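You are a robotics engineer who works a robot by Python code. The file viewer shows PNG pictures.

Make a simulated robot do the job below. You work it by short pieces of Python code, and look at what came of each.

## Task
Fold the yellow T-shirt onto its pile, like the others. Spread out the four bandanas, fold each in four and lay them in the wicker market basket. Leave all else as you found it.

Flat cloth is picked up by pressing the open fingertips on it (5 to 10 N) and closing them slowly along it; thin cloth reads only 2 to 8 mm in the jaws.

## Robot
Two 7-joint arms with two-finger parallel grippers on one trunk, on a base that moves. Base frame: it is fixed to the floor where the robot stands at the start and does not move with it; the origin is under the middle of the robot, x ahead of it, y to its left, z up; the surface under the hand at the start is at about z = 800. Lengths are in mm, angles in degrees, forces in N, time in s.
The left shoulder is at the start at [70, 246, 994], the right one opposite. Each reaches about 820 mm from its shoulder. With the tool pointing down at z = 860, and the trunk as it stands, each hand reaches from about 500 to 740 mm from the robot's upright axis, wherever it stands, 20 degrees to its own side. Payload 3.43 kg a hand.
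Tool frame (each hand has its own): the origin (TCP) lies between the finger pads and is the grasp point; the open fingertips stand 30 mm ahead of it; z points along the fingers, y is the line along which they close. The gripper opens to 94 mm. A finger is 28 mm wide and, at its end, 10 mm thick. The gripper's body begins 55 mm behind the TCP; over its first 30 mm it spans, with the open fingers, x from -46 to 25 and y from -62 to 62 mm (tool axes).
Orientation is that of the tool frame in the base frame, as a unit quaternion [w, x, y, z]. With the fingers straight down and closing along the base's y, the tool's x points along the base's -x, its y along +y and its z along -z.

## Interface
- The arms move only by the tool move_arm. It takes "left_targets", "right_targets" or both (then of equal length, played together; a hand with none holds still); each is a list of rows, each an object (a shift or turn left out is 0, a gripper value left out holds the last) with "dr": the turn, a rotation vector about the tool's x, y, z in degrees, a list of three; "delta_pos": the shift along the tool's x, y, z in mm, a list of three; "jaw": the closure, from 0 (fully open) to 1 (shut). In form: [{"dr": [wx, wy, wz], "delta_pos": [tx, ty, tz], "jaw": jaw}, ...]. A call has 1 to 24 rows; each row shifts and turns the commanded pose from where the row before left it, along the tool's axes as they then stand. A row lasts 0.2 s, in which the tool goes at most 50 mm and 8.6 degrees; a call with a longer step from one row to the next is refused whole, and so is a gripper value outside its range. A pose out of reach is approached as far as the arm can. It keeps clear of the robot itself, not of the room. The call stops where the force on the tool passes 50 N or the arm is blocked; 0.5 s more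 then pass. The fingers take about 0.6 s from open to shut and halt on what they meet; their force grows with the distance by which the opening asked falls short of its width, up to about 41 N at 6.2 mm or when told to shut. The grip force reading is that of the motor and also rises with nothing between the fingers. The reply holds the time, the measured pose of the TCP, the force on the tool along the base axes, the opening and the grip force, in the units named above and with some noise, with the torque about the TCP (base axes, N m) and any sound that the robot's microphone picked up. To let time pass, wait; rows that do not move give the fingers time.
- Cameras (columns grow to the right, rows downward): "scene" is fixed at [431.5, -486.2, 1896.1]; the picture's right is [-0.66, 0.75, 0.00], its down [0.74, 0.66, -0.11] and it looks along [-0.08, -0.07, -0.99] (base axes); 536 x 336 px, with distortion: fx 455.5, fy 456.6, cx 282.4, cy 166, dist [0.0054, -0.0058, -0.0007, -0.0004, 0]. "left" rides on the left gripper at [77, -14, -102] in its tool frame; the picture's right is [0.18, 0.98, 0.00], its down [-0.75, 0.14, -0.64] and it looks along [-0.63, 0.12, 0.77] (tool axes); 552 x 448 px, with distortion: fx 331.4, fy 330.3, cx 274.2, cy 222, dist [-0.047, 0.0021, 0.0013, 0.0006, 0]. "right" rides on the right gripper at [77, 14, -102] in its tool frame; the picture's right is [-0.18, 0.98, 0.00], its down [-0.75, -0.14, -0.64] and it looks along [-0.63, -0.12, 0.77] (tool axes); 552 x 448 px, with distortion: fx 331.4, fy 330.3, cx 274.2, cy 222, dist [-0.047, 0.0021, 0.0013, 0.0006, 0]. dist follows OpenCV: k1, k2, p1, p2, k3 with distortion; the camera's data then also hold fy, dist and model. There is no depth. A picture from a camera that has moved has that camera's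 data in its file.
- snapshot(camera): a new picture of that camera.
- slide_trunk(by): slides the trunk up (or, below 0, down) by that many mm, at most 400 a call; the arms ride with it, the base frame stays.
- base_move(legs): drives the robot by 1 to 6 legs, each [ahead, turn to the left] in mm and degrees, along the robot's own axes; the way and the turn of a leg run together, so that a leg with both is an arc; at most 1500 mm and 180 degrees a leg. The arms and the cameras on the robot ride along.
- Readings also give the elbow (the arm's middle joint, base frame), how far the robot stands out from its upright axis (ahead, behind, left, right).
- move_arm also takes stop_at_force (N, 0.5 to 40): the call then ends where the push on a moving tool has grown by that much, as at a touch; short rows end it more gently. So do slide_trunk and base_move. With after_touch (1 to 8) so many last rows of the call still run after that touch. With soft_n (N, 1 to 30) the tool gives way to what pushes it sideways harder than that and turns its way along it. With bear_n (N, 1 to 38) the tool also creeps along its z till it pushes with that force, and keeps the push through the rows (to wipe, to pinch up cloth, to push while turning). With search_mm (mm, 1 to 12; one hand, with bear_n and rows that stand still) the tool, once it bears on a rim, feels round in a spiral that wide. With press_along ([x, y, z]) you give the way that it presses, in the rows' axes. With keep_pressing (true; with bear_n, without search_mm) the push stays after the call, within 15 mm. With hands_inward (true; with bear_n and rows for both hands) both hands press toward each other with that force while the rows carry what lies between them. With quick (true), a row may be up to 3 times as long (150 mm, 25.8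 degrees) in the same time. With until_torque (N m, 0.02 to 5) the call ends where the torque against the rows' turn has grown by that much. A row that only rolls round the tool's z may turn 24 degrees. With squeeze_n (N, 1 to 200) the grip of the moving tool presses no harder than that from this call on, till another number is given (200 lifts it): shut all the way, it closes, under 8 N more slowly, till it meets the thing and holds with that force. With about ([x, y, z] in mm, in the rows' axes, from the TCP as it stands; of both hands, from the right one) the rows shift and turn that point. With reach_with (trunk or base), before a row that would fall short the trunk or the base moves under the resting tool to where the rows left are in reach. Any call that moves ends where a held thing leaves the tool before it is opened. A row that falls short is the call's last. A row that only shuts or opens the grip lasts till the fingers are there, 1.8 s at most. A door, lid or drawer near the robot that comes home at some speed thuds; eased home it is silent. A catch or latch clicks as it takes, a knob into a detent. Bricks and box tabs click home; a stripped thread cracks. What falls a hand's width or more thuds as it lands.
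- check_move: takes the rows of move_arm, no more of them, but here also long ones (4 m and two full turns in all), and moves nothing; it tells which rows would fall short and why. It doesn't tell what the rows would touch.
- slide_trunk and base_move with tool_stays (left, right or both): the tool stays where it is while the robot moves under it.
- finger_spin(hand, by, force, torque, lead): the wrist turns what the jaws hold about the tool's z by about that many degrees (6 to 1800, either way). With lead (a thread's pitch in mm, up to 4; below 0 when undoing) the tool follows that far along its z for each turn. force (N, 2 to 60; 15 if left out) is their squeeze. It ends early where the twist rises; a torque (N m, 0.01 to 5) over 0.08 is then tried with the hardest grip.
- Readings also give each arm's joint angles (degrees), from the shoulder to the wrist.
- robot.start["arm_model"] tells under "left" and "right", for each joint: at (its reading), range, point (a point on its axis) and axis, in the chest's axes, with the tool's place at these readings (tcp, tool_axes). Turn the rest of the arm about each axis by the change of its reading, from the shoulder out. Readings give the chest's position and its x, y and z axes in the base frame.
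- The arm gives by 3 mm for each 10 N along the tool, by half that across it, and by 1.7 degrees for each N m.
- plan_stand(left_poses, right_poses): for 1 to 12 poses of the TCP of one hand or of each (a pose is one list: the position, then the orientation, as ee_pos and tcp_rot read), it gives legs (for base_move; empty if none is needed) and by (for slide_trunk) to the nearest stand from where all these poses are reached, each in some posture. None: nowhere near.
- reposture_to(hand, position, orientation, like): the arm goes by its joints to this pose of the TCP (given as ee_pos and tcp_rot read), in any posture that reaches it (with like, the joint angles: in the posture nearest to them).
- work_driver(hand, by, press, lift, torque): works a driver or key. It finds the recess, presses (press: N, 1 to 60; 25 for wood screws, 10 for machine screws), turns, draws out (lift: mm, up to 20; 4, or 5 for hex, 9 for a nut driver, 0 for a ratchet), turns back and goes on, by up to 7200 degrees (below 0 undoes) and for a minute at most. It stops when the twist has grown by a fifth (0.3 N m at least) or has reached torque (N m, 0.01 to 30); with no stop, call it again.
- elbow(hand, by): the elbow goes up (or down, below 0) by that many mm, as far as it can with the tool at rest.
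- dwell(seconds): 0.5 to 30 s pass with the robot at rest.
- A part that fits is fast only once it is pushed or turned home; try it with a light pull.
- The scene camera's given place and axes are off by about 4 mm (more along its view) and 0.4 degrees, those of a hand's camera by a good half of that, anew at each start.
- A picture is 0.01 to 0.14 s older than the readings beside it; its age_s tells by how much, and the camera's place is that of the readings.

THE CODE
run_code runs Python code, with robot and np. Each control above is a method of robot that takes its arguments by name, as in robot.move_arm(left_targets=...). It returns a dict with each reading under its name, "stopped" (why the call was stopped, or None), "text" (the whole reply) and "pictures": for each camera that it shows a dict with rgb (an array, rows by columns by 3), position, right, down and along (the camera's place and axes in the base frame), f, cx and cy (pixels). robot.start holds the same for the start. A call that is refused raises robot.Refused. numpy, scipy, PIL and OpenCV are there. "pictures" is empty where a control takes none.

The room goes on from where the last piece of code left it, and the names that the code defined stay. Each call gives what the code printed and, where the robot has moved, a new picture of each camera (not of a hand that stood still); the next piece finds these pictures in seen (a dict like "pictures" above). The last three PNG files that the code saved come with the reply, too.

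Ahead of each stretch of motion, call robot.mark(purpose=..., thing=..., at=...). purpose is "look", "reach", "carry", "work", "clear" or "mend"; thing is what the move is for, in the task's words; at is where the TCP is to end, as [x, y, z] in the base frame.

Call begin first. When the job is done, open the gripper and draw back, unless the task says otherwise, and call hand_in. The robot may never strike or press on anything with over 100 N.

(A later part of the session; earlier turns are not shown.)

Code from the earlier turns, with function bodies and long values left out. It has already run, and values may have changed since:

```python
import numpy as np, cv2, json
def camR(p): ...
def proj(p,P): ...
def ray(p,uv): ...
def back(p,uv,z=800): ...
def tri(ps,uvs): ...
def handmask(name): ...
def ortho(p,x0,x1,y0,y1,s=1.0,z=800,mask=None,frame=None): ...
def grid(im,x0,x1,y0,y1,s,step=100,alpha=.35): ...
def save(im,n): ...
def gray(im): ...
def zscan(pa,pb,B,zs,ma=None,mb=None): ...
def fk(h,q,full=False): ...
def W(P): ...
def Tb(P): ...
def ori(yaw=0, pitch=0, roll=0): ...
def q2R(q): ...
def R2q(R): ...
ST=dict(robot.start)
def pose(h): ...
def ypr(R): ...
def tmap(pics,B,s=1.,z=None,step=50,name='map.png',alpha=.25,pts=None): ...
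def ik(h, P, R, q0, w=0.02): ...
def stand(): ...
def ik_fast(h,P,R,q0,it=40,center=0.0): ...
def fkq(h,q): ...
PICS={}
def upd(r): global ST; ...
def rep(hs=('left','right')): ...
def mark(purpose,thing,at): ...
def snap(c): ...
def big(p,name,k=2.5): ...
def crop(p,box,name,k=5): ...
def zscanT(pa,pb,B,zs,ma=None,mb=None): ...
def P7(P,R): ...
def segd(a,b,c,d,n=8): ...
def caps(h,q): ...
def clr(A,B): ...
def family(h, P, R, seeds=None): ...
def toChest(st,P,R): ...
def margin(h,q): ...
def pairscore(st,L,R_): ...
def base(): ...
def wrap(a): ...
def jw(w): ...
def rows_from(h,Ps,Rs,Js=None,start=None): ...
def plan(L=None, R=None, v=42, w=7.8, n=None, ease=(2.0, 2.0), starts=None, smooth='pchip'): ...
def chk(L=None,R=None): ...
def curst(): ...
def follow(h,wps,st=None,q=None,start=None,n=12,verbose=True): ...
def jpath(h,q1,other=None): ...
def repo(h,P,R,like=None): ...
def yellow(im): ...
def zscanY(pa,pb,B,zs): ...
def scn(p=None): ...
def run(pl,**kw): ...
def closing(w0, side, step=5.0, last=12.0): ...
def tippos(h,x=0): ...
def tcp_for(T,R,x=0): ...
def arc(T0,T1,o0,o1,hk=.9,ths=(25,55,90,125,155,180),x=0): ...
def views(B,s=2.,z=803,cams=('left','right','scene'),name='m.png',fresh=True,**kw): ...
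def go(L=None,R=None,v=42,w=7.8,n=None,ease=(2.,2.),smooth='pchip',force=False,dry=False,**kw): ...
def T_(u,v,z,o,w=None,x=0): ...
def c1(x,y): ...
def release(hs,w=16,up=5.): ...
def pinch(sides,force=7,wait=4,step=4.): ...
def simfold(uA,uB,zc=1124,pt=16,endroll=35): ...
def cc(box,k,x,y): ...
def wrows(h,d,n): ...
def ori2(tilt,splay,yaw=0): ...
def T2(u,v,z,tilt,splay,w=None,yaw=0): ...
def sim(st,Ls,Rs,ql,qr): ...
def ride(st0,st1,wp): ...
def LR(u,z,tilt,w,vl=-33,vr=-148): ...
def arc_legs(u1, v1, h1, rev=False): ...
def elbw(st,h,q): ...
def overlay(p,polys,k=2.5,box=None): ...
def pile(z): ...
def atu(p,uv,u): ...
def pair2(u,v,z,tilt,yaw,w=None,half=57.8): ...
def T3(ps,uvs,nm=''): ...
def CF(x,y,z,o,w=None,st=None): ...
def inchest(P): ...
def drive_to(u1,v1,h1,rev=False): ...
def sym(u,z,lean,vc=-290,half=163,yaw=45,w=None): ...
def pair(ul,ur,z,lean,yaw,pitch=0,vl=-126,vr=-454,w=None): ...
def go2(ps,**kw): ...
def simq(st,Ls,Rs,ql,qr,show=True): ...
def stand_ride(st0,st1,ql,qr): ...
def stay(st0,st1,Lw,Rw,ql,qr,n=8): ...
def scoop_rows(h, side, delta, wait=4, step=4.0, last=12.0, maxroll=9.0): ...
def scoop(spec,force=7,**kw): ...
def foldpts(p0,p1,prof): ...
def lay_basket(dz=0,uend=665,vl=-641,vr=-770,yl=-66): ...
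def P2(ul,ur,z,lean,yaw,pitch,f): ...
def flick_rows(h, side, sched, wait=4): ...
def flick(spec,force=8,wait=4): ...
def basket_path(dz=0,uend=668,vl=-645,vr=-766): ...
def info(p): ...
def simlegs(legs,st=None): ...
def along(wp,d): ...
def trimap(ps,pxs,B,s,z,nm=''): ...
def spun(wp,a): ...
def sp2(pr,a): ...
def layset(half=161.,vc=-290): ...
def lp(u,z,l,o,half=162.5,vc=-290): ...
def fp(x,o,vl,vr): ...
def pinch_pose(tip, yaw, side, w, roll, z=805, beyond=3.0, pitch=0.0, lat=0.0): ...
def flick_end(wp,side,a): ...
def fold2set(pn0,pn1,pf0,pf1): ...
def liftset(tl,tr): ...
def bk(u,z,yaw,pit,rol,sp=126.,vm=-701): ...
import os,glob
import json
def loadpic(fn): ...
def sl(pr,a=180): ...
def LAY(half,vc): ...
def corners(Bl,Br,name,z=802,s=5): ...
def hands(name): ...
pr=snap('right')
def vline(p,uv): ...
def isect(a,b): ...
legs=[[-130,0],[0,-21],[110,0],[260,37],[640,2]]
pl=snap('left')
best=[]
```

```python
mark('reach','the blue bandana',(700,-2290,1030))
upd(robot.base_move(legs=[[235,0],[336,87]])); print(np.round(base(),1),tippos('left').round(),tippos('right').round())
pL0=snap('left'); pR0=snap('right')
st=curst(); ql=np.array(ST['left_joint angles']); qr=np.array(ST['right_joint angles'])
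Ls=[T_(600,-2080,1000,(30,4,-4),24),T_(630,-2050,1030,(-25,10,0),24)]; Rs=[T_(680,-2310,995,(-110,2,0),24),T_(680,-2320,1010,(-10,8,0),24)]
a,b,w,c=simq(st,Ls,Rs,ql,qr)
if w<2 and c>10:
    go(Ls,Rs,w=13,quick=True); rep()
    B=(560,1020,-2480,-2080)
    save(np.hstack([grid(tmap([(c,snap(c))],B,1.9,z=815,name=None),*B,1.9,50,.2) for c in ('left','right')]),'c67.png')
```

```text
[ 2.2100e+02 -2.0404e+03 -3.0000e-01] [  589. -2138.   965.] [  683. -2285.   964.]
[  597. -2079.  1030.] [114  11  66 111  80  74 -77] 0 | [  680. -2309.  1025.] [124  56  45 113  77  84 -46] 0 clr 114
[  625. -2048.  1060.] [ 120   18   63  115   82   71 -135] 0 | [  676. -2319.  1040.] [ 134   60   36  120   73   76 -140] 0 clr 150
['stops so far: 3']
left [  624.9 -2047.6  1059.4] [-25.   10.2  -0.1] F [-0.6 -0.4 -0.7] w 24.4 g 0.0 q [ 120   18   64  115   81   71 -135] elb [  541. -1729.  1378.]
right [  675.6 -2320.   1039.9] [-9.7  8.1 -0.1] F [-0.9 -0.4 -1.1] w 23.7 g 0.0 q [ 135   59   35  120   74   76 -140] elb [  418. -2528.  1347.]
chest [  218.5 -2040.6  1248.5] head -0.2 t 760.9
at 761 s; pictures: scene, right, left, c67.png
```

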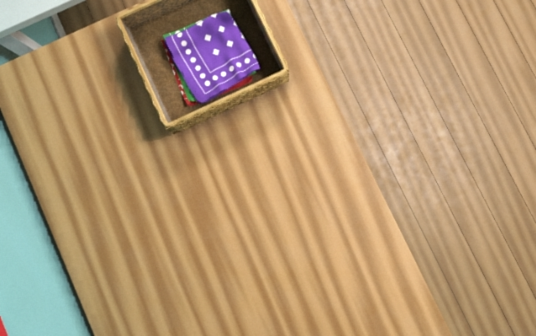

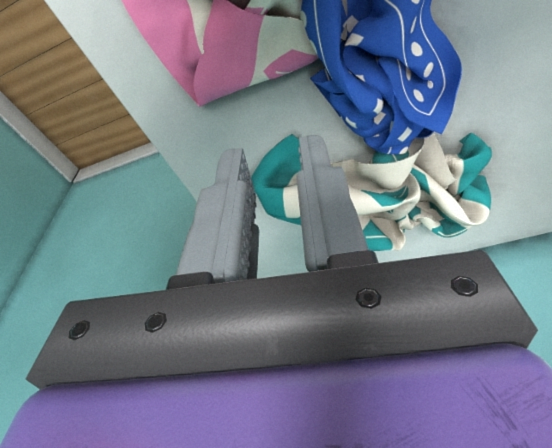

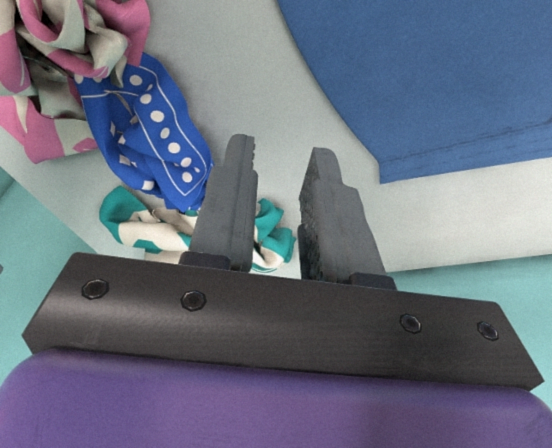

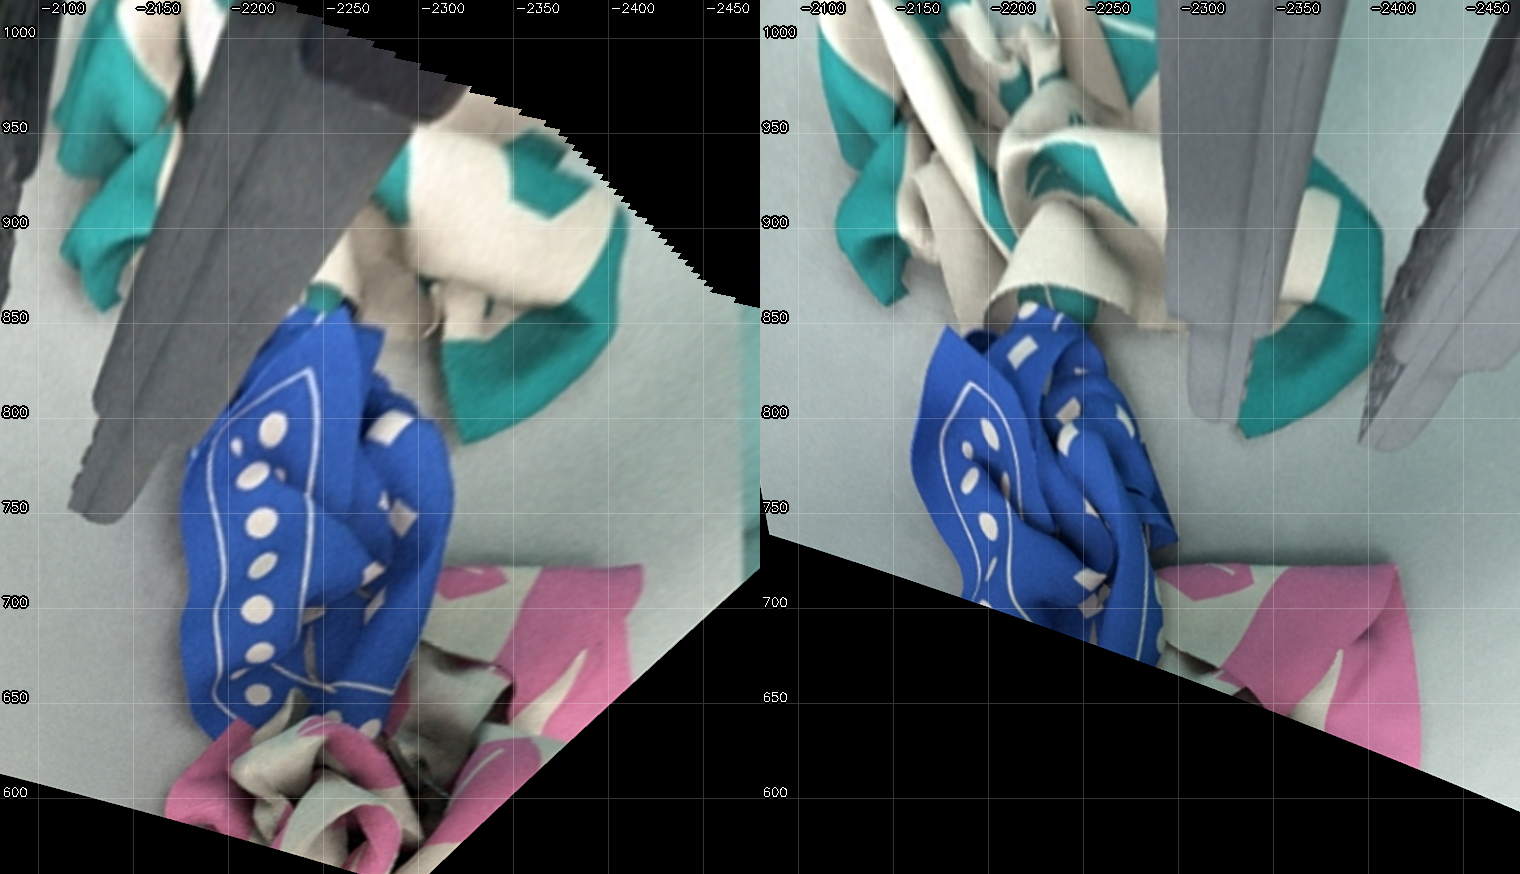

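```python
pl,pr=PICS['left'],PICS['right']
crop(pl,(50,20,250,240),'c68_l.png',k=5); crop(pr,(280,0,490,180),'c68_r.png',k=5)
trimap([pl,pr],[(309,369),(210,382)],B,1.9,815,'white corner')
trimap([pl,pr],[(273,430),(229,434)],B,1.9,815,'dot0')
trimap([pl,pr],[(253,475),(210,480)],B,1.9,815,'dot1')
trimap([pl,pr],[(261,523),(228,525)],B,1.9,815,'dot2')
```

```text
white corner [  779.8 -2207.5   867.8] [0.5 0.5]
dot0 [  774.3 -2208.1   840.8] [0.7 0.7]
dot1 [  752.6 -2198.7   840.2] [0.5 0.5]
dot2 [  733.2 -2205.9   834.6] [0.8 0.8]
at 761 s; pictures: c68_l.png, c68_r.png
```

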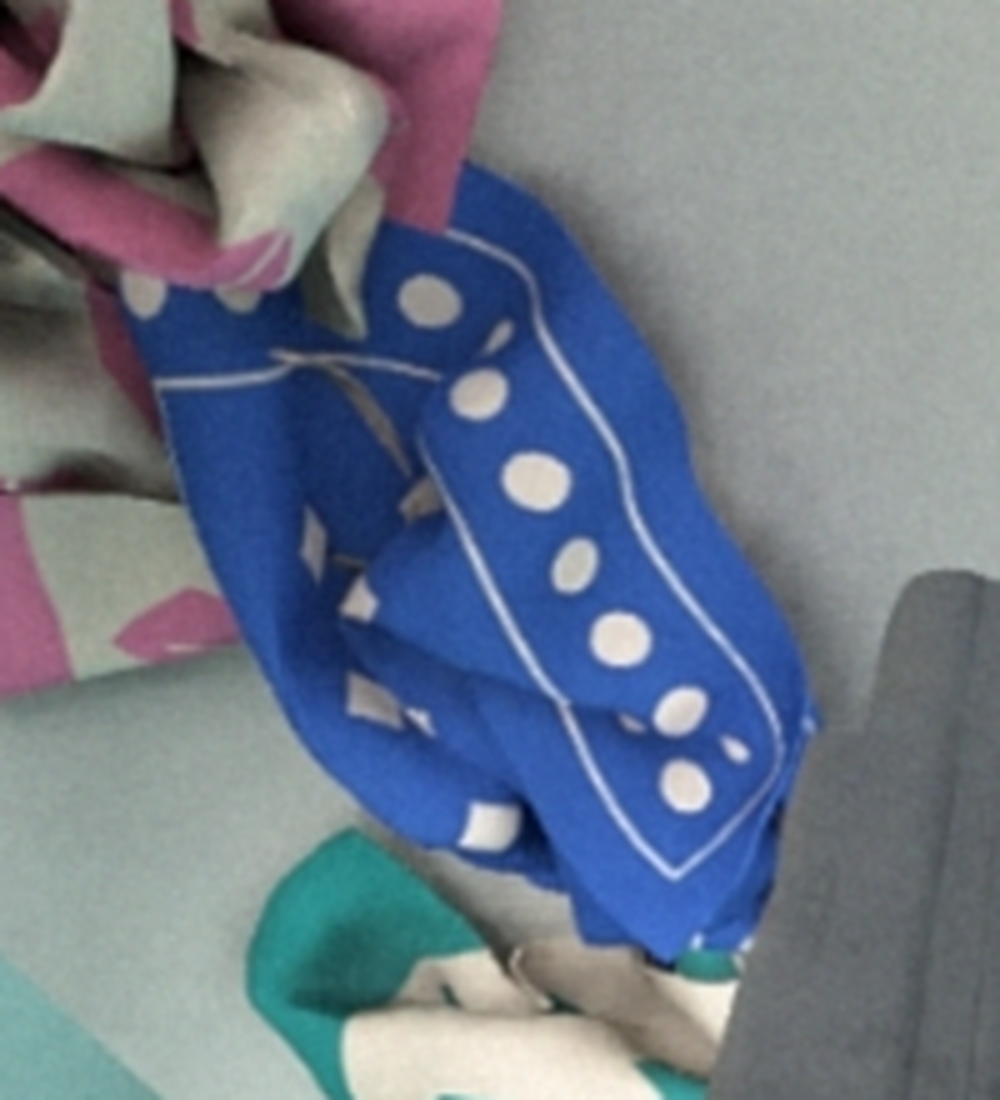

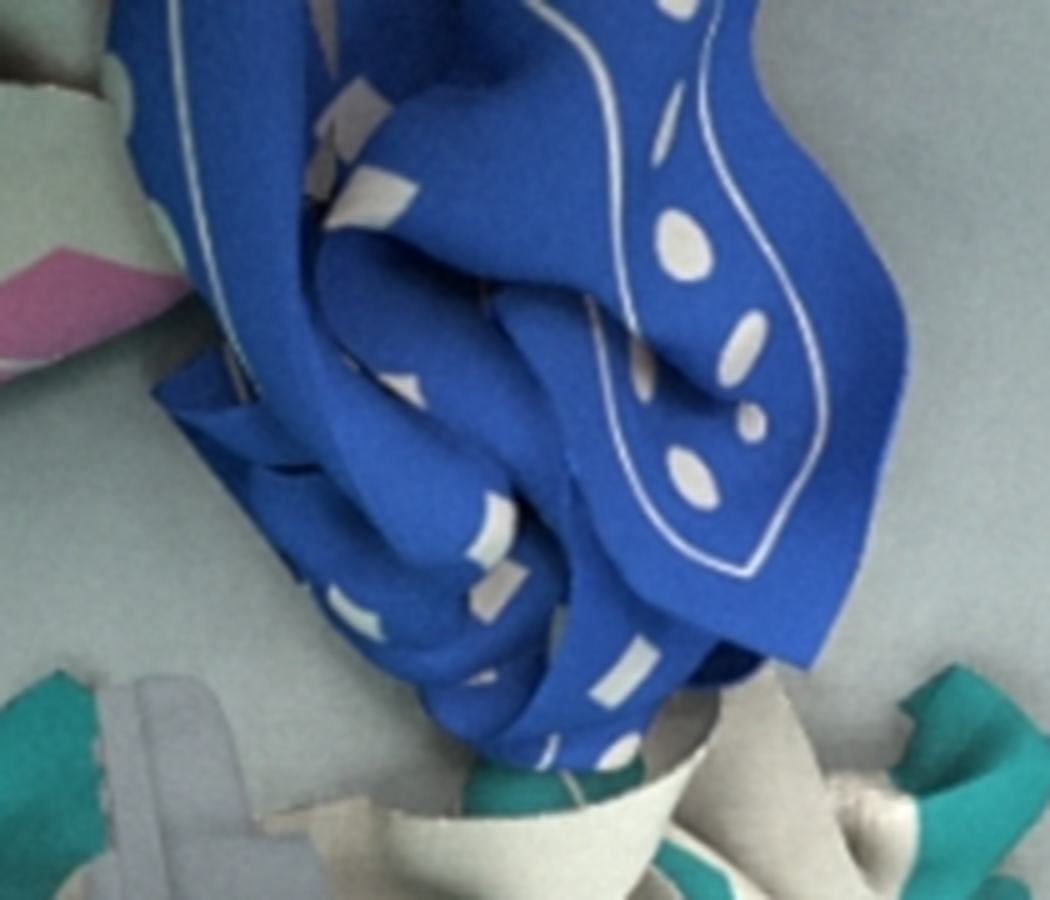

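```python
Lp=lambda x,y:(50+x/5,20+y/5); Rp=lambda x,y:(280+x/5,y/5)
tip=T3([pl,pr],[Lp(668,962),Rp(808,668)],'tip'); wc=T3([pl,pr],[Lp(674,878),Rp(747,574)],'white corner')
def curve_tri(ptsL,ptsR):
    from scipy.interpolate import CubicSpline
    t=np.linspace(0,1,len(ptsR)); cs=CubicSpline(t,np.array(ptsR,float)); out=[]
    for a in ptsL:
        best=min(((tri([pl,pr],[Lp(*a),Rp(*cs(s))]),s) for s in np.linspace(0,1,120)),key=lambda r:r[0][1][0]); out.append(Tb(best[0][0])); print(Tb(best[0][0]).round(1),round(best[0][1][0],1),round(best[1],2))
    return out
print('line toward +v'); A=curve_tri([(715,845),(755,805),(780,760),(770,700)],[(747,574),(785,510),(815,450),(822,400),(805,320),(770,250)])
print('line toward -v'); Bq=curve_tri([(645,845),(615,800),(590,760),(567,710)],[(747,574),(695,557),(655,520),(625,465),(605,390),(592,305)])
X=np.array([tip,wc,A[0],Bq[0]]); n=np.linalg.svd(X-X.mean(0))[2][-1]; print('normal',n.round(2),'bisector',((tip-wc)/np.linalg.norm(tip-wc)).round(2),np.linalg.norm(tip-wc))
```

```text
tip [  784.9 -2205.6   891.8] [0.5 0.5]
white corner [  780.3 -2207.5   867.7] [0.2 0.2]
line toward +v
[  781.  -2199.2   857.1] 0.1 0.13
[  780.2 -2190.4   845.7] 0.1 0.29
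[  775.2 -2183.1   836.5] 0.1 0.51
[  762.7 -2182.    828.1] 0.2 0.76
line toward -v
[  777.1 -2216.3   857.2] 0.0 0.29
[  767.1 -2221.2   850.1] 0.1 0.54
[  756.3 -2223.    846.9] 0.0 0.71
[  743.5 -2223.4   843. ] 0.0 0.89
normal [ 0.96 -0.22 -0.15] bisector [0.19 0.07 0.98] 24.575474308087216
at 761 s; pictures: none, as the robot has not moved
```

```python
st=curst(); ql=np.array(ST['left_joint angles']); qr=np.array(ST['right_joint angles'])
g=T_(781,-2207.3,869,(-103,0,-3),30)
Rs=[T_(765,-2235,965,(-75,2,-2),30),along(g,-35),g]
cur=pose('left'); simq(st,[cur]*3,Rs,ql,qr)
mark('reach','a corner of the blue bandana',g[0])
go(None,Rs,v=30); rep(['right'])
pl2=snap('left'); pr2=snap('right'); crop(pr2,(150,60,410,260),'c69_r.png',k=4); crop(pl2,(50,20,300,280),'c69_l.png',k=3)
```

```text
[  625. -2048.  1059.] [ 120   18   63  115   81   71 -135] 0 | [  766. -2234.   995.] [111  32  50  88  88  79 -82] 0 clr 114
[  625. -2048.  1059.] [ 120   18   63  115   81   71 -135] 0 | [  784. -2208.   934.] [100  26  53  77  90  74 -56] 0 clr 137
[  625. -2048.  1059.] [ 120   18   63  115   81   71 -135] 0 | [  783. -2208.   899.] [ 95  25  53  74  90  71 -55] 0 clr 134
['stops so far: 3']
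right [  782.8 -2207.6   899.6] [-103.3   -0.    -3.1] F [-1.   0.1 -1.3] w 29.6 g 0.0 q [ 96  24  53  74  90  71 -55] elb [  561. -2386.  1258.]
chest [  218.6 -2040.5  1248.5] head -0.2 t 764.5
at 764 s; pictures: scene, right, c69_r.png, c69_l.png
```

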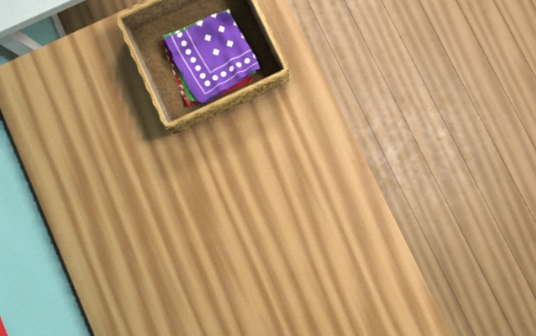

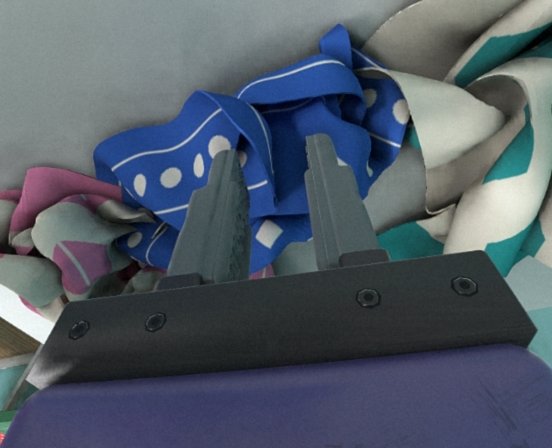

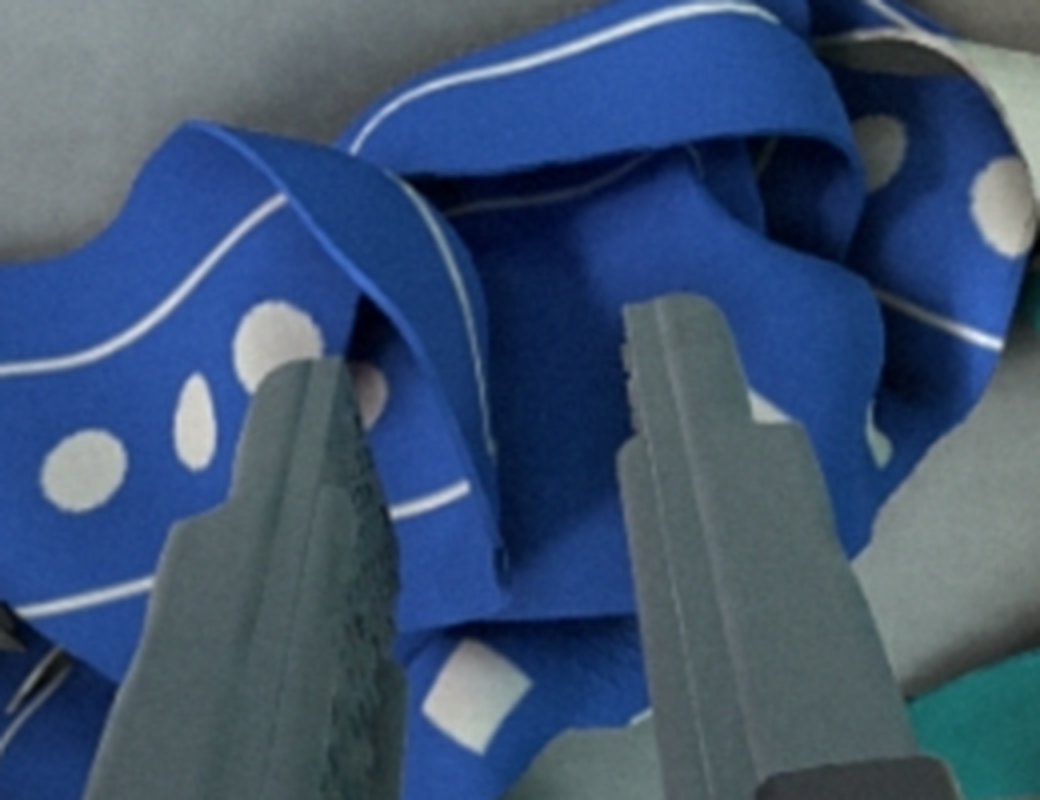

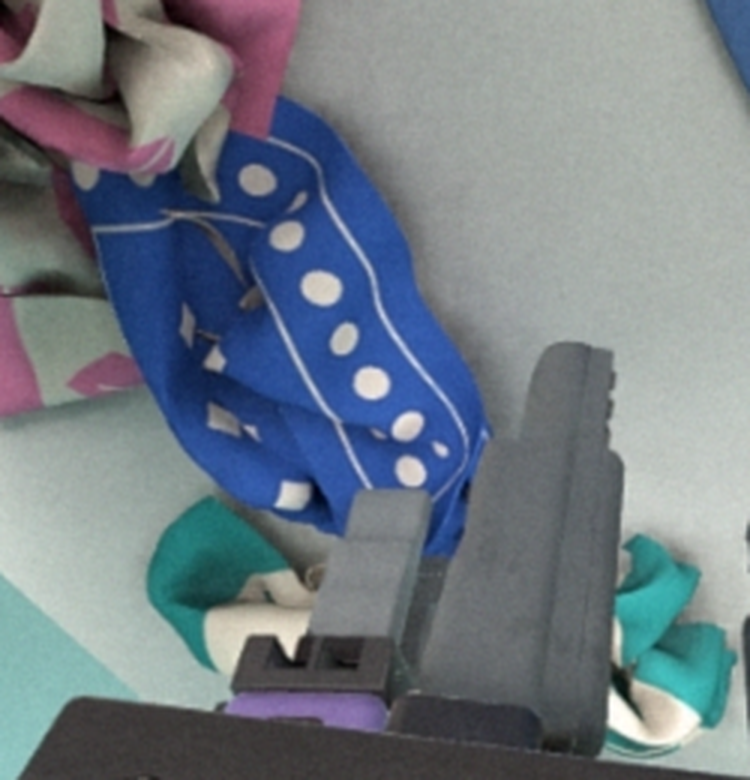

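```python
mark('work','pinch the corner of the blue bandana',pose('right')[0])
run({'right':[{'jaw':jw(18)},{'jaw':1.},{}]}); rep(['right'])
if ST['right_grip_width']>.8:
    mark('carry','the blue bandana',(770,-2205,1080))
    go(None,[T_(778,-2207,920,(-100,0,0)),T_(765,-2207,1030,(-85,4,10))],v=20); rep(['right'])
    pl3=snap('left'); save(cv2.resize(np.hstack([p['rgb'][0:300,0:330] for p in (pl2,pl3)]),None,fx=2.2,fy=2.2,interpolation=cv2.INTER_CUBIC),'c70.png')
```

```text
['left_mean force: [-0.75, 0.08, -0.59]', 'right_mean force: [-0.87, 0.22, -1.34]', 'stops so far: 3']
right [  782.8 -2207.8   899.2] [-103.3    0.    -3. ] F [-0.6 -0.5 -1.1] w 1.9 g 40.3 q [ 96  24  53  74  90  71 -55] elb [  561. -2386.  1257.]
chest [  218.4 -2040.6  1248.5] head -0.2 t 765.4
['stops so far: 3']
right [  759.4 -2205.3  1060.3] [-85.1   3.9   9.9] F [-0.7 -0.7 -0.9] w 1.9 g 40.8 q [121  34  52 100  81  76 -59] elb [  514. -2429.  1363.]
chest [  218.4 -2040.7  1248.5] head -0.2 t 768.1
at 768 s; pictures: scene, right, c70.png
```

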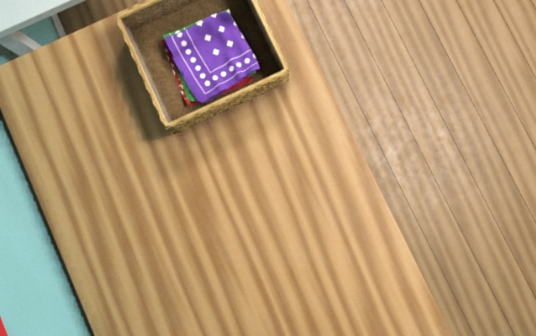

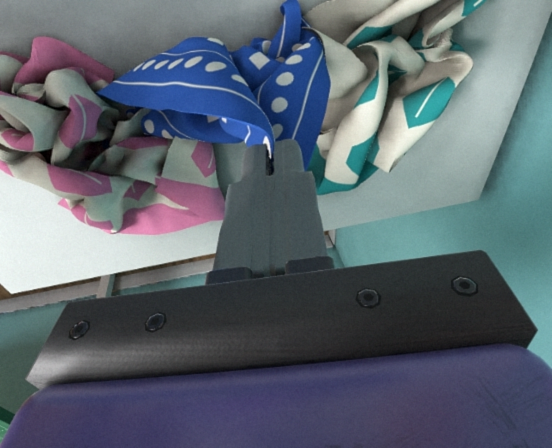

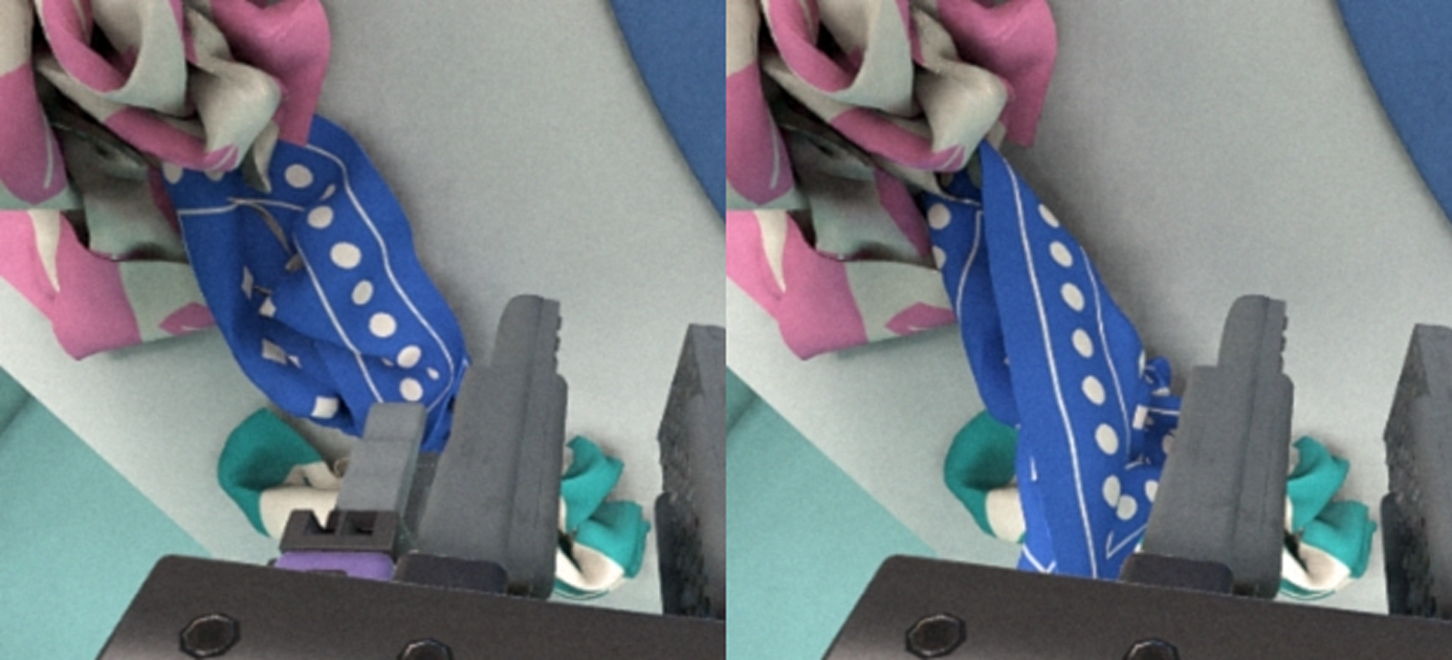

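```python
Rs=[T_(750,-2205,1180,(-83,10,24)),T_(715,-2190,1335,(-83,14,38))]
st=curst(); ql=np.array(ST['left_joint angles']); qr=np.array(ST['right_joint angles'])
a,b,w,c=simq(st,[pose('left')]*2,Rs,ql,qr)
mark('carry','the blue bandana',Rs[-1][0])
go(None,Rs,v=28); rep()
pl4=snap('left'); save(cv2.resize(np.hstack([p['rgb'][0:300,0:330] for p in (pl2,pl4)]),None,fx=2.2,fy=2.2,interpolation=cv2.INTER_CUBIC),'c71.png')
```

```text
[  625. -2048.  1059.] [ 120   18   63  115   81   71 -135] 0 | [  737. -2202.  1207.] [141  37  54 111  77  84 -60] 0 clr 61
[  625. -2048.  1059.] [ 120   18   63  115   81   71 -135] 0 | [  696. -2187.  1358.] [159  38  60 111  77  93 -67] 0 clr 120
['stops so far: 3']
left [  624.8 -2047.8  1059.3] [-24.9  10.2  -0.1] F [-0.7  0.1  0. ] w 24.4 g 0.0 q [ 120   18   64  115   81   71 -135] elb [  541. -1729.  1378.]
right [  696.1 -2186.9  1357.3] [-83.   14.   38.1] F [-2.6 -0.9 -1. ] w 1.9 g 41.1 q [156  39  64 111  74  96 -67] elb [  399. -2449.  1463.]
chest [  218.6 -2040.9  1247.7] head -0.2 t 771.6
at 772 s; pictures: scene, right, c71.png
```

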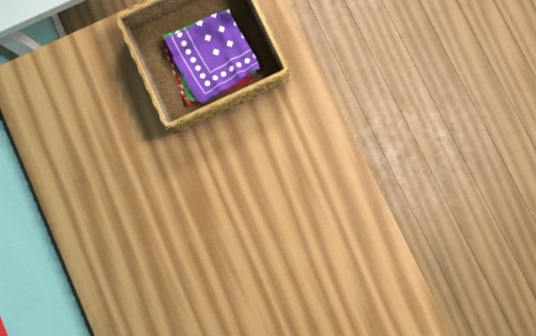

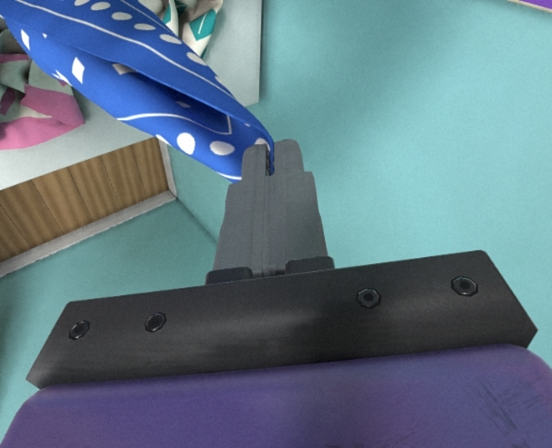

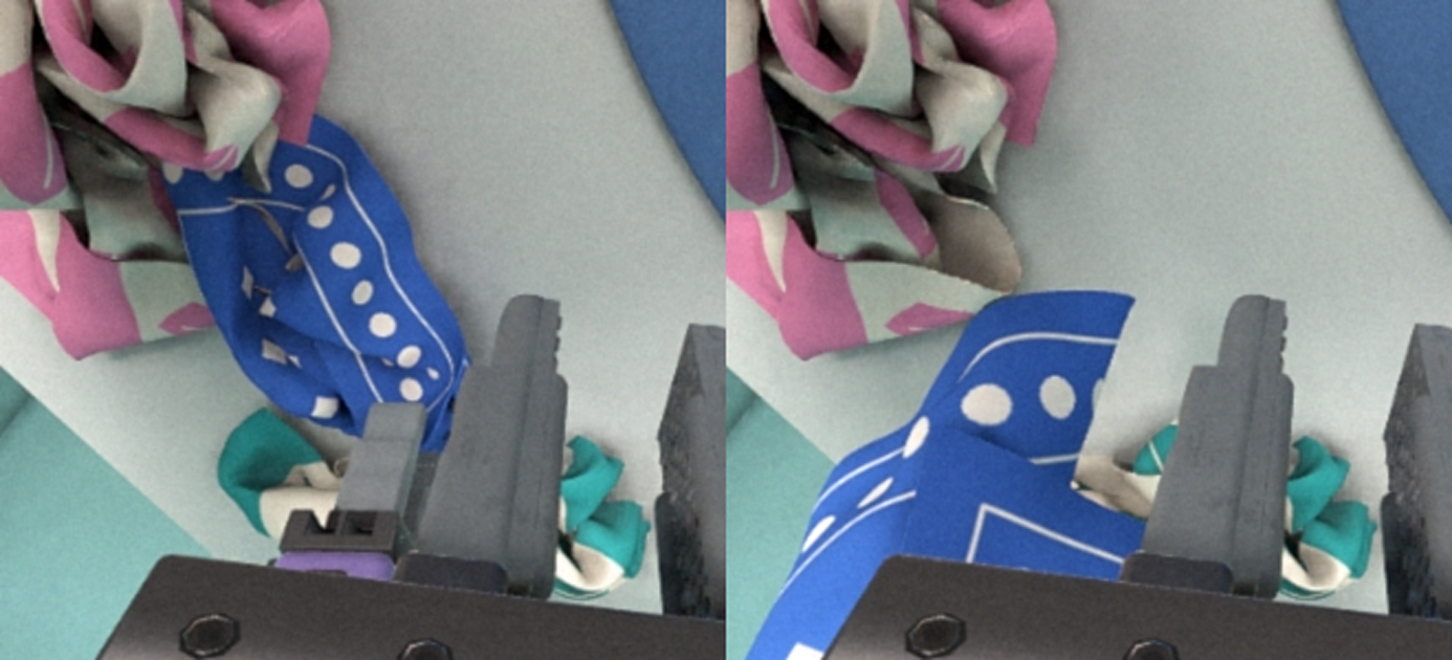

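```python
mark('carry','the blue bandana',(580,-450,1357))
upd(robot.base_move(legs=[[-300,88.5]])); b=base(); print(np.round(b,1))
def toward(u,v):
    b=base(); du,dv=u-b[0],v-b[1]; ang=np.degrees(np.arctan2(dv,du)); return float(min(1500,np.hypot(du,dv))),float(2*(ang-b[2]))
L,t=toward(10,-1000); print(L,t)
if abs(t)<20:
    r=upd(robot.base_move(legs=[[L,t]])); print(np.round(base(),1))
    if not r['stopped']:
        L,t=toward(26,-356); print(L,t); b=base()
        legs=[[L,t],[88,-(b[2]+t)+1]]; simlegs(legs)
        if abs(t)<20: upd(robot.base_move(legs=legs)); print(np.round(base(),1))
rep()
```

```text
[   17.5 -2228.9    86.1]
1228.9698799192063 8.49949705934992
[ -21.8 -972.8   97.5]
618.6861069593785 -23.855528489946806
26 -360 73.6
91 -311 1.0
left [ -69.7 -570.9 1059.7] [72.6 10.2 -0.1] F [0.1 0.  0. ] w 24.4 g 0.1 q [ 120   18   64  115   81   71 -135] elb [-375. -695. 1378.]
right [  59.5 -482.8 1357.6] [14.7 13.8 38.3] F [ 1.4 -1.5 -1.4] w 1.9 g 40.5 q [156  39  64 111  74  96 -68] elb [ 359. -742. 1462.]
chest [ -23.5 -975.  1247.7] head 97.3 t 782.7
at 783 s; pictures: scene, right, left
```

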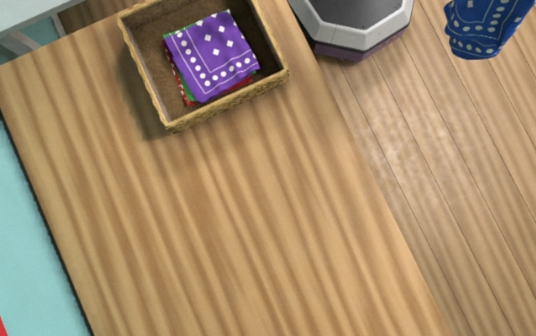

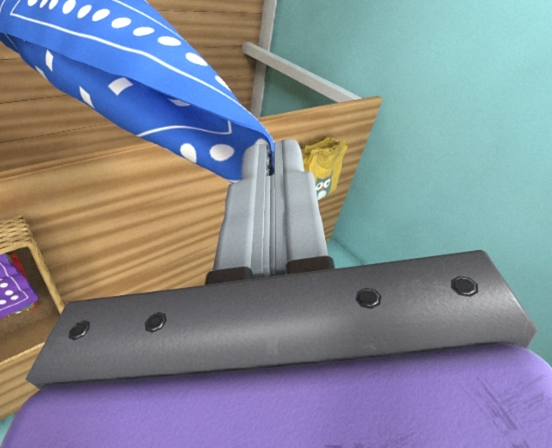

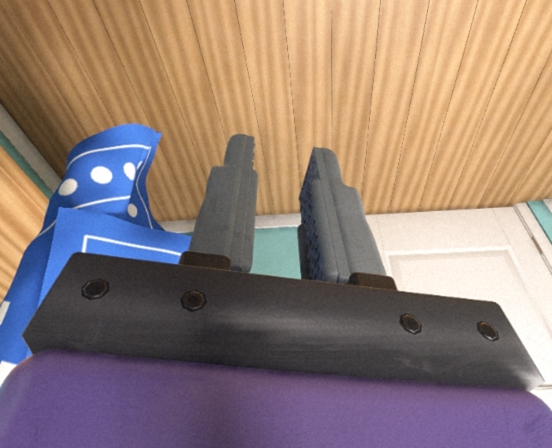

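```python
legs=[[630,-22],[88,-74]]; simlegs(legs)
upd(robot.base_move(legs=legs)); print(np.round(base(),1)); rep()
import time; time.sleep(2)
p=snap('scene'); crop(p,(150,40,420,280),'c72_s.png',k=4); pl=snap('left'); crop(pl,(0,90,260,380),'c72_l.png',k=3)
```

```text
16 -348 75.5
81 -297 1.5
[  83.4 -301.1    2.1]
left [ 488.3 -290.4 1059.9] [-22.4  10.2  -0.1] F [-0.1 -0.5 -0.3] w 24.4 g 0.0 q [ 120   18   64  115   81   71 -135] elb [ 391.   24. 1378.]
right [ 565.3 -426.7 1358. ] [-80.5  14.   38.2] F [-1.7 -0.9 -1.2] w 1.9 g 40.9 q [156  39  64 111  74  96 -67] elb [ 281. -701. 1463.]
chest [  82.3 -301.2 1247.7] head 2.3 t 791.4
at 794 s; pictures: scene, right, left, c72_s.png, c72_l.png
```

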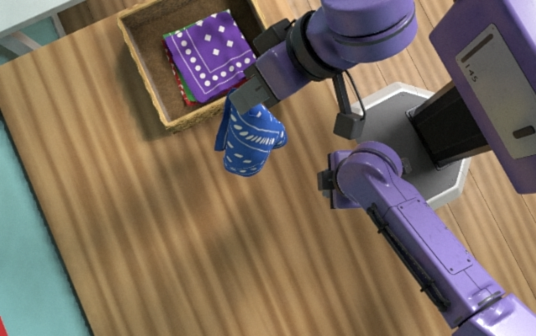

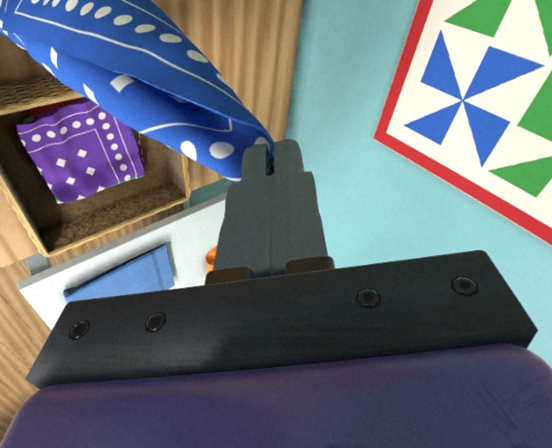

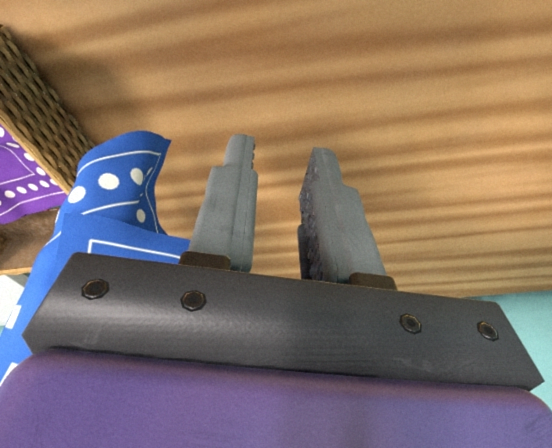

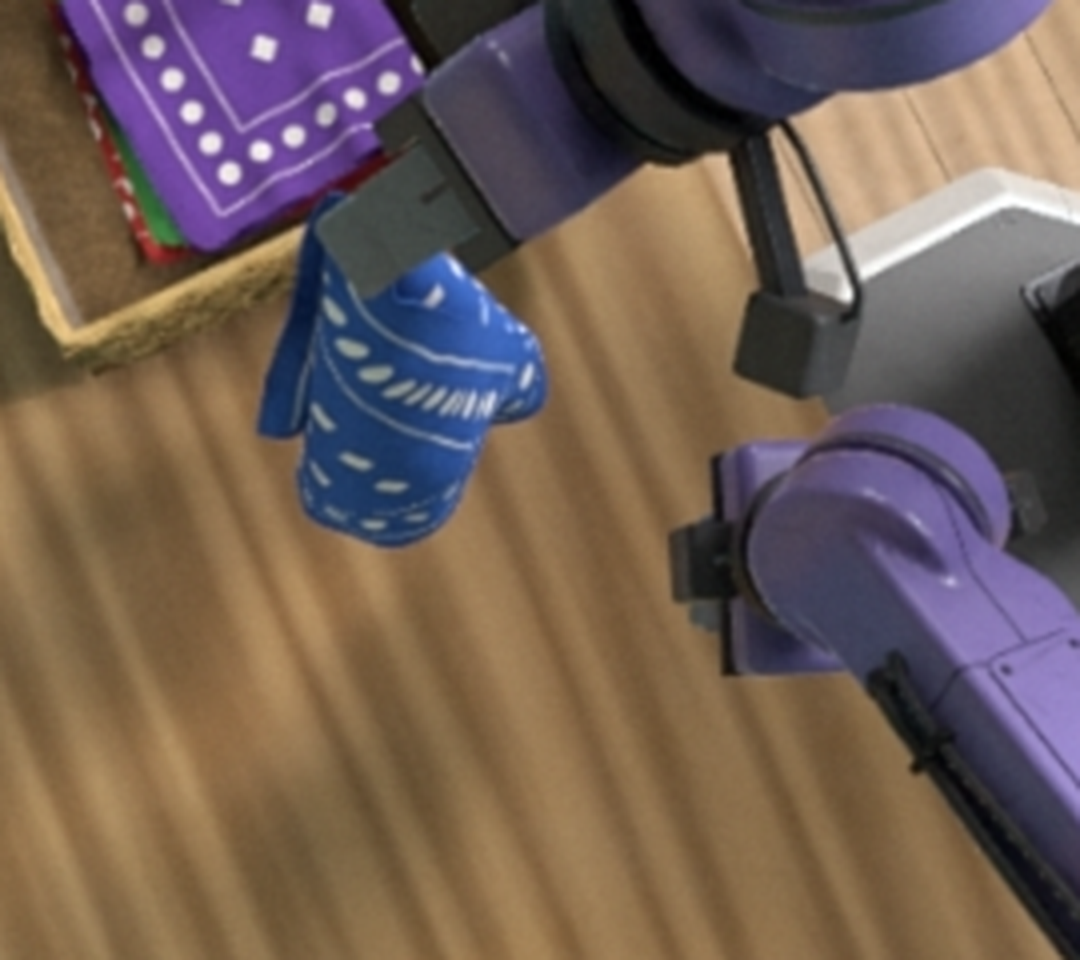

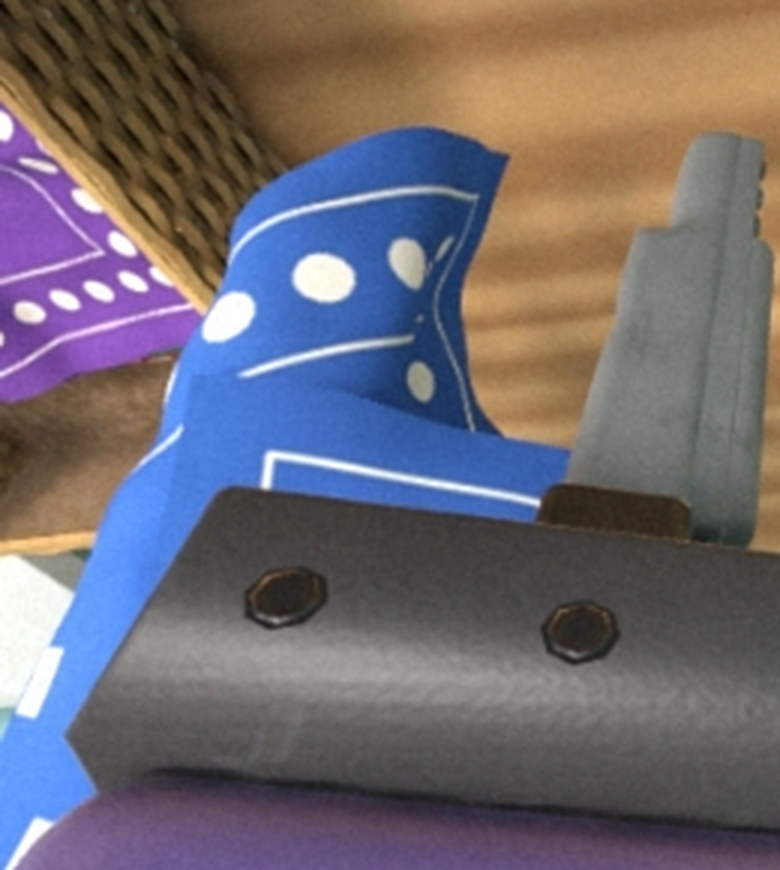

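```python
st=curst(); ql=np.array(ST['left_joint angles']); qr=np.array(ST['right_joint angles'])
L1=[T_(470,30,1000,(45,8,-5),25)]; R1=[T_(570,-135,1310,(-72,10,38))]
R2=[T_(577,-155,1268,(-73,10,38)),T_(592,-198,1222,(-75,10,37)),T_(630,-300,1090,(-78,10,34)),T_(678,-435,935,(-75,8,30)),T_(686,-458,912,(-72,8,30))]
a,b,w,c=simq(st,[T_(478,-130,1015,(12,9,-2))]+L1*6,[T_(580,-280,1325,(-76,12,38))]+R1+R2,ql,qr)
if w<2 and c>10:
    mark('work','spread out the blue bandana',R2[-1][0])
    go(L1,R1,v=34); pl=snap('left')
    go(None,R2,v=30); rep()
    p=snap('scene'); tmap([('scene',scn(p))],(400,850,-520,-50),2.2,z=808,name='c73_map.png')
```

```text
[ 473. -130. 1045.] [ 129   47   48  132   72   73 -114] 0 | [ 561. -280. 1348.] [148  17  72  98  78  93 -58] 0 clr 131
[ 465.   29. 1030.] [ 147   82   26  134   55   89 -114] 0 | [ 551. -137. 1333.] [142  -7  77  75  79  92 -57] 0 clr 139
[ 465.   29. 1030.] [ 147   82   26  134   55   89 -114] 0 | [ 558. -156. 1291.] [139  -4  75  83  76  88 -50] 0 clr 114
[ 465.   29. 1030.] [ 147   82   26  134   55   89 -114] 0 | [ 573. -199. 1246.] [136   3  71  93  73  84 -43] 0 clr 114
[ 465.   29. 1030.] [ 147   82   26  134   55   89 -114] 0 | [ 613. -299. 1114.] [127  15  58 106  62  73 -31] 0 clr 188
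[ 465.   29. 1030.] [ 147   82   26  134   55   89 -114] 0 | [ 663. -435.  961.] [111  31  43 103  49  52 -30] 0 clr 329
[ 465.   29. 1030.] [ 147   82   26  134   55   89 -114] 0 | [ 671. -459.  938.] [109  34  42 101  48  46 -33] 0 clr 360
['stops so far: 3']
['stops so far: 3']
left [ 466.1   28.7 1029.9] [45.   8.1 -4.8] F [0. 0. 0.] w 24.4 g 0.0 q [ 148   82   24  134   55   89 -114] elb [ 183.  234. 1280.]
right [ 671.3 -459.2  937.9] [-71.7   7.9  30.1] F [-1.7  0.1 -1. ] w 1.9 g 40.6 q [108  34  42 101  47  46 -33] elb [ 414. -679. 1307.]
chest [  82.9 -301.6 1247.7] head 2.3 t 802.1
at 802 s; pictures: scene, right, left, c73_map.png
```

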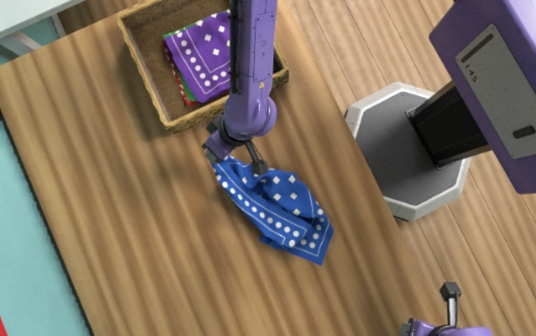

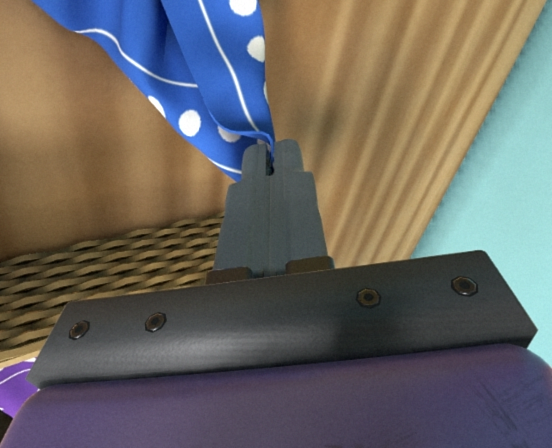

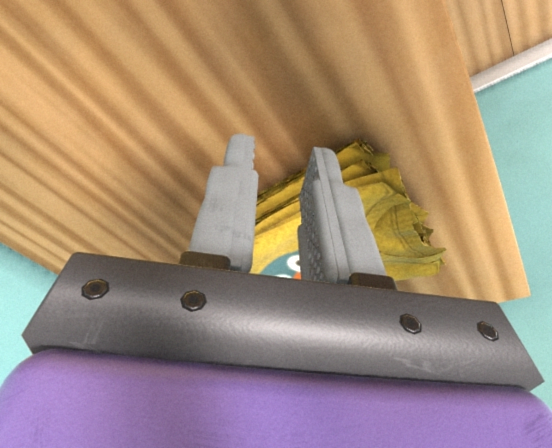

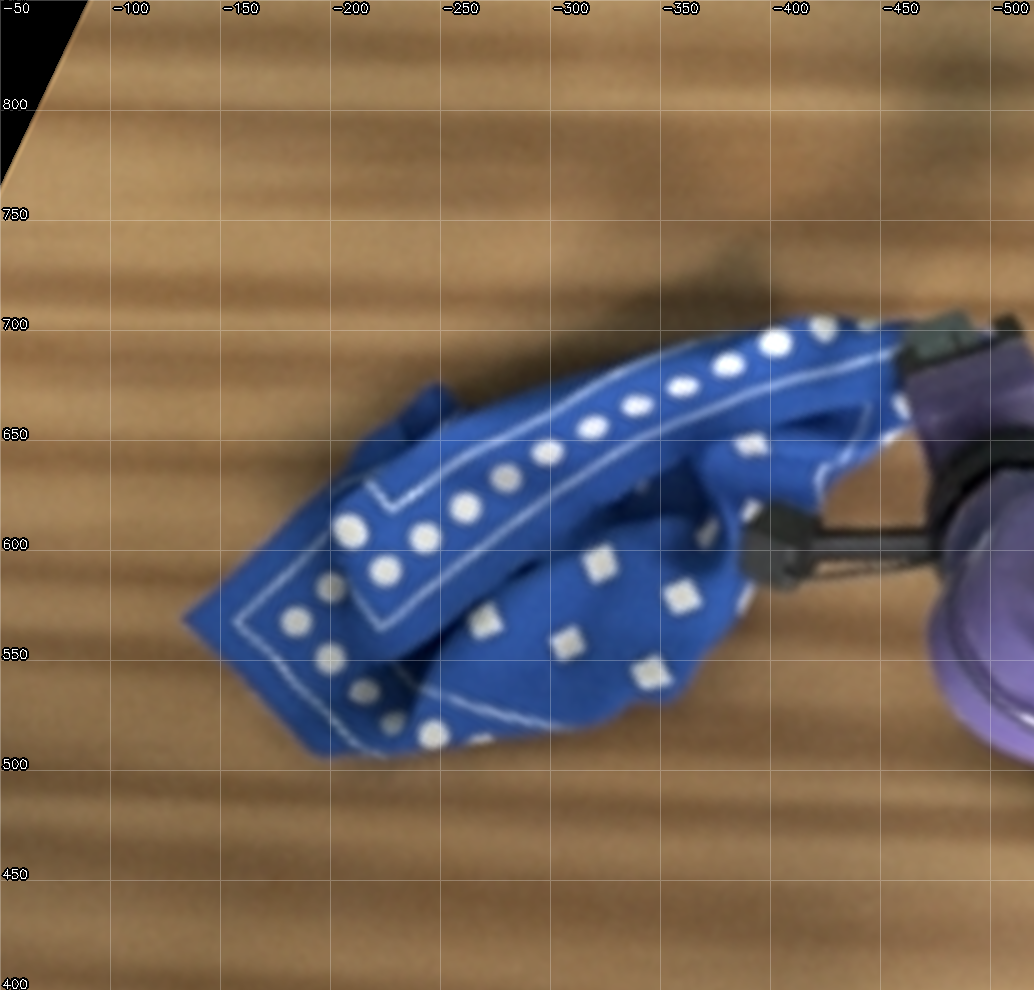

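```python
pS=scn(p)
st=curst(); ql=np.array(ST['left_joint angles']); qr=np.array(ST['right_joint angles'])
hl=T_(548,-214,868,(87,2,-2),26); Ls=[T_(520,-120,930,(70,5,-3),26),hl]
simq(st,Ls,[pose('right')]*2,ql,qr)
mark('reach','a second corner of the blue bandana',hl[0])
go(Ls); rep(['left'])
B=(500,620,-280,-160); pl=snap('left')
save(np.hstack([grid(tmap([(c,q)],B,6,z=810,name=None),*B,6,20,.2) for c,q in (('left',pl),('scene',pS))]),'c74.png'); crop(pl,(150,20,410,220),'c74_l.png',k=4)
```

```text
[ 518. -122.  960.] [112  39  49 116  68  72 -59] 0 | [ 671. -459.  938.] [108  34  42 101  48  46 -33] 0 clr 165
[ 547. -215.  898.] [ 96  21  57  97  70  70 -40] 0 | [ 671. -459.  938.] [108  34  42 101  48  46 -33] 0 clr 58
['stops so far: 3']
left [ 546.8 -215.2  899. ] [86.8  2.1 -2.1] F [-0.1  0.2 -0.3] w 24.4 g 0.0 q [ 96  21  57  97  70  70 -40] elb [ 418.   39. 1262.]
chest [  82.8 -301.8 1248.6] head 2.3 t 805.1
at 805 s; pictures: scene, left, c74.png, c74_l.png
```

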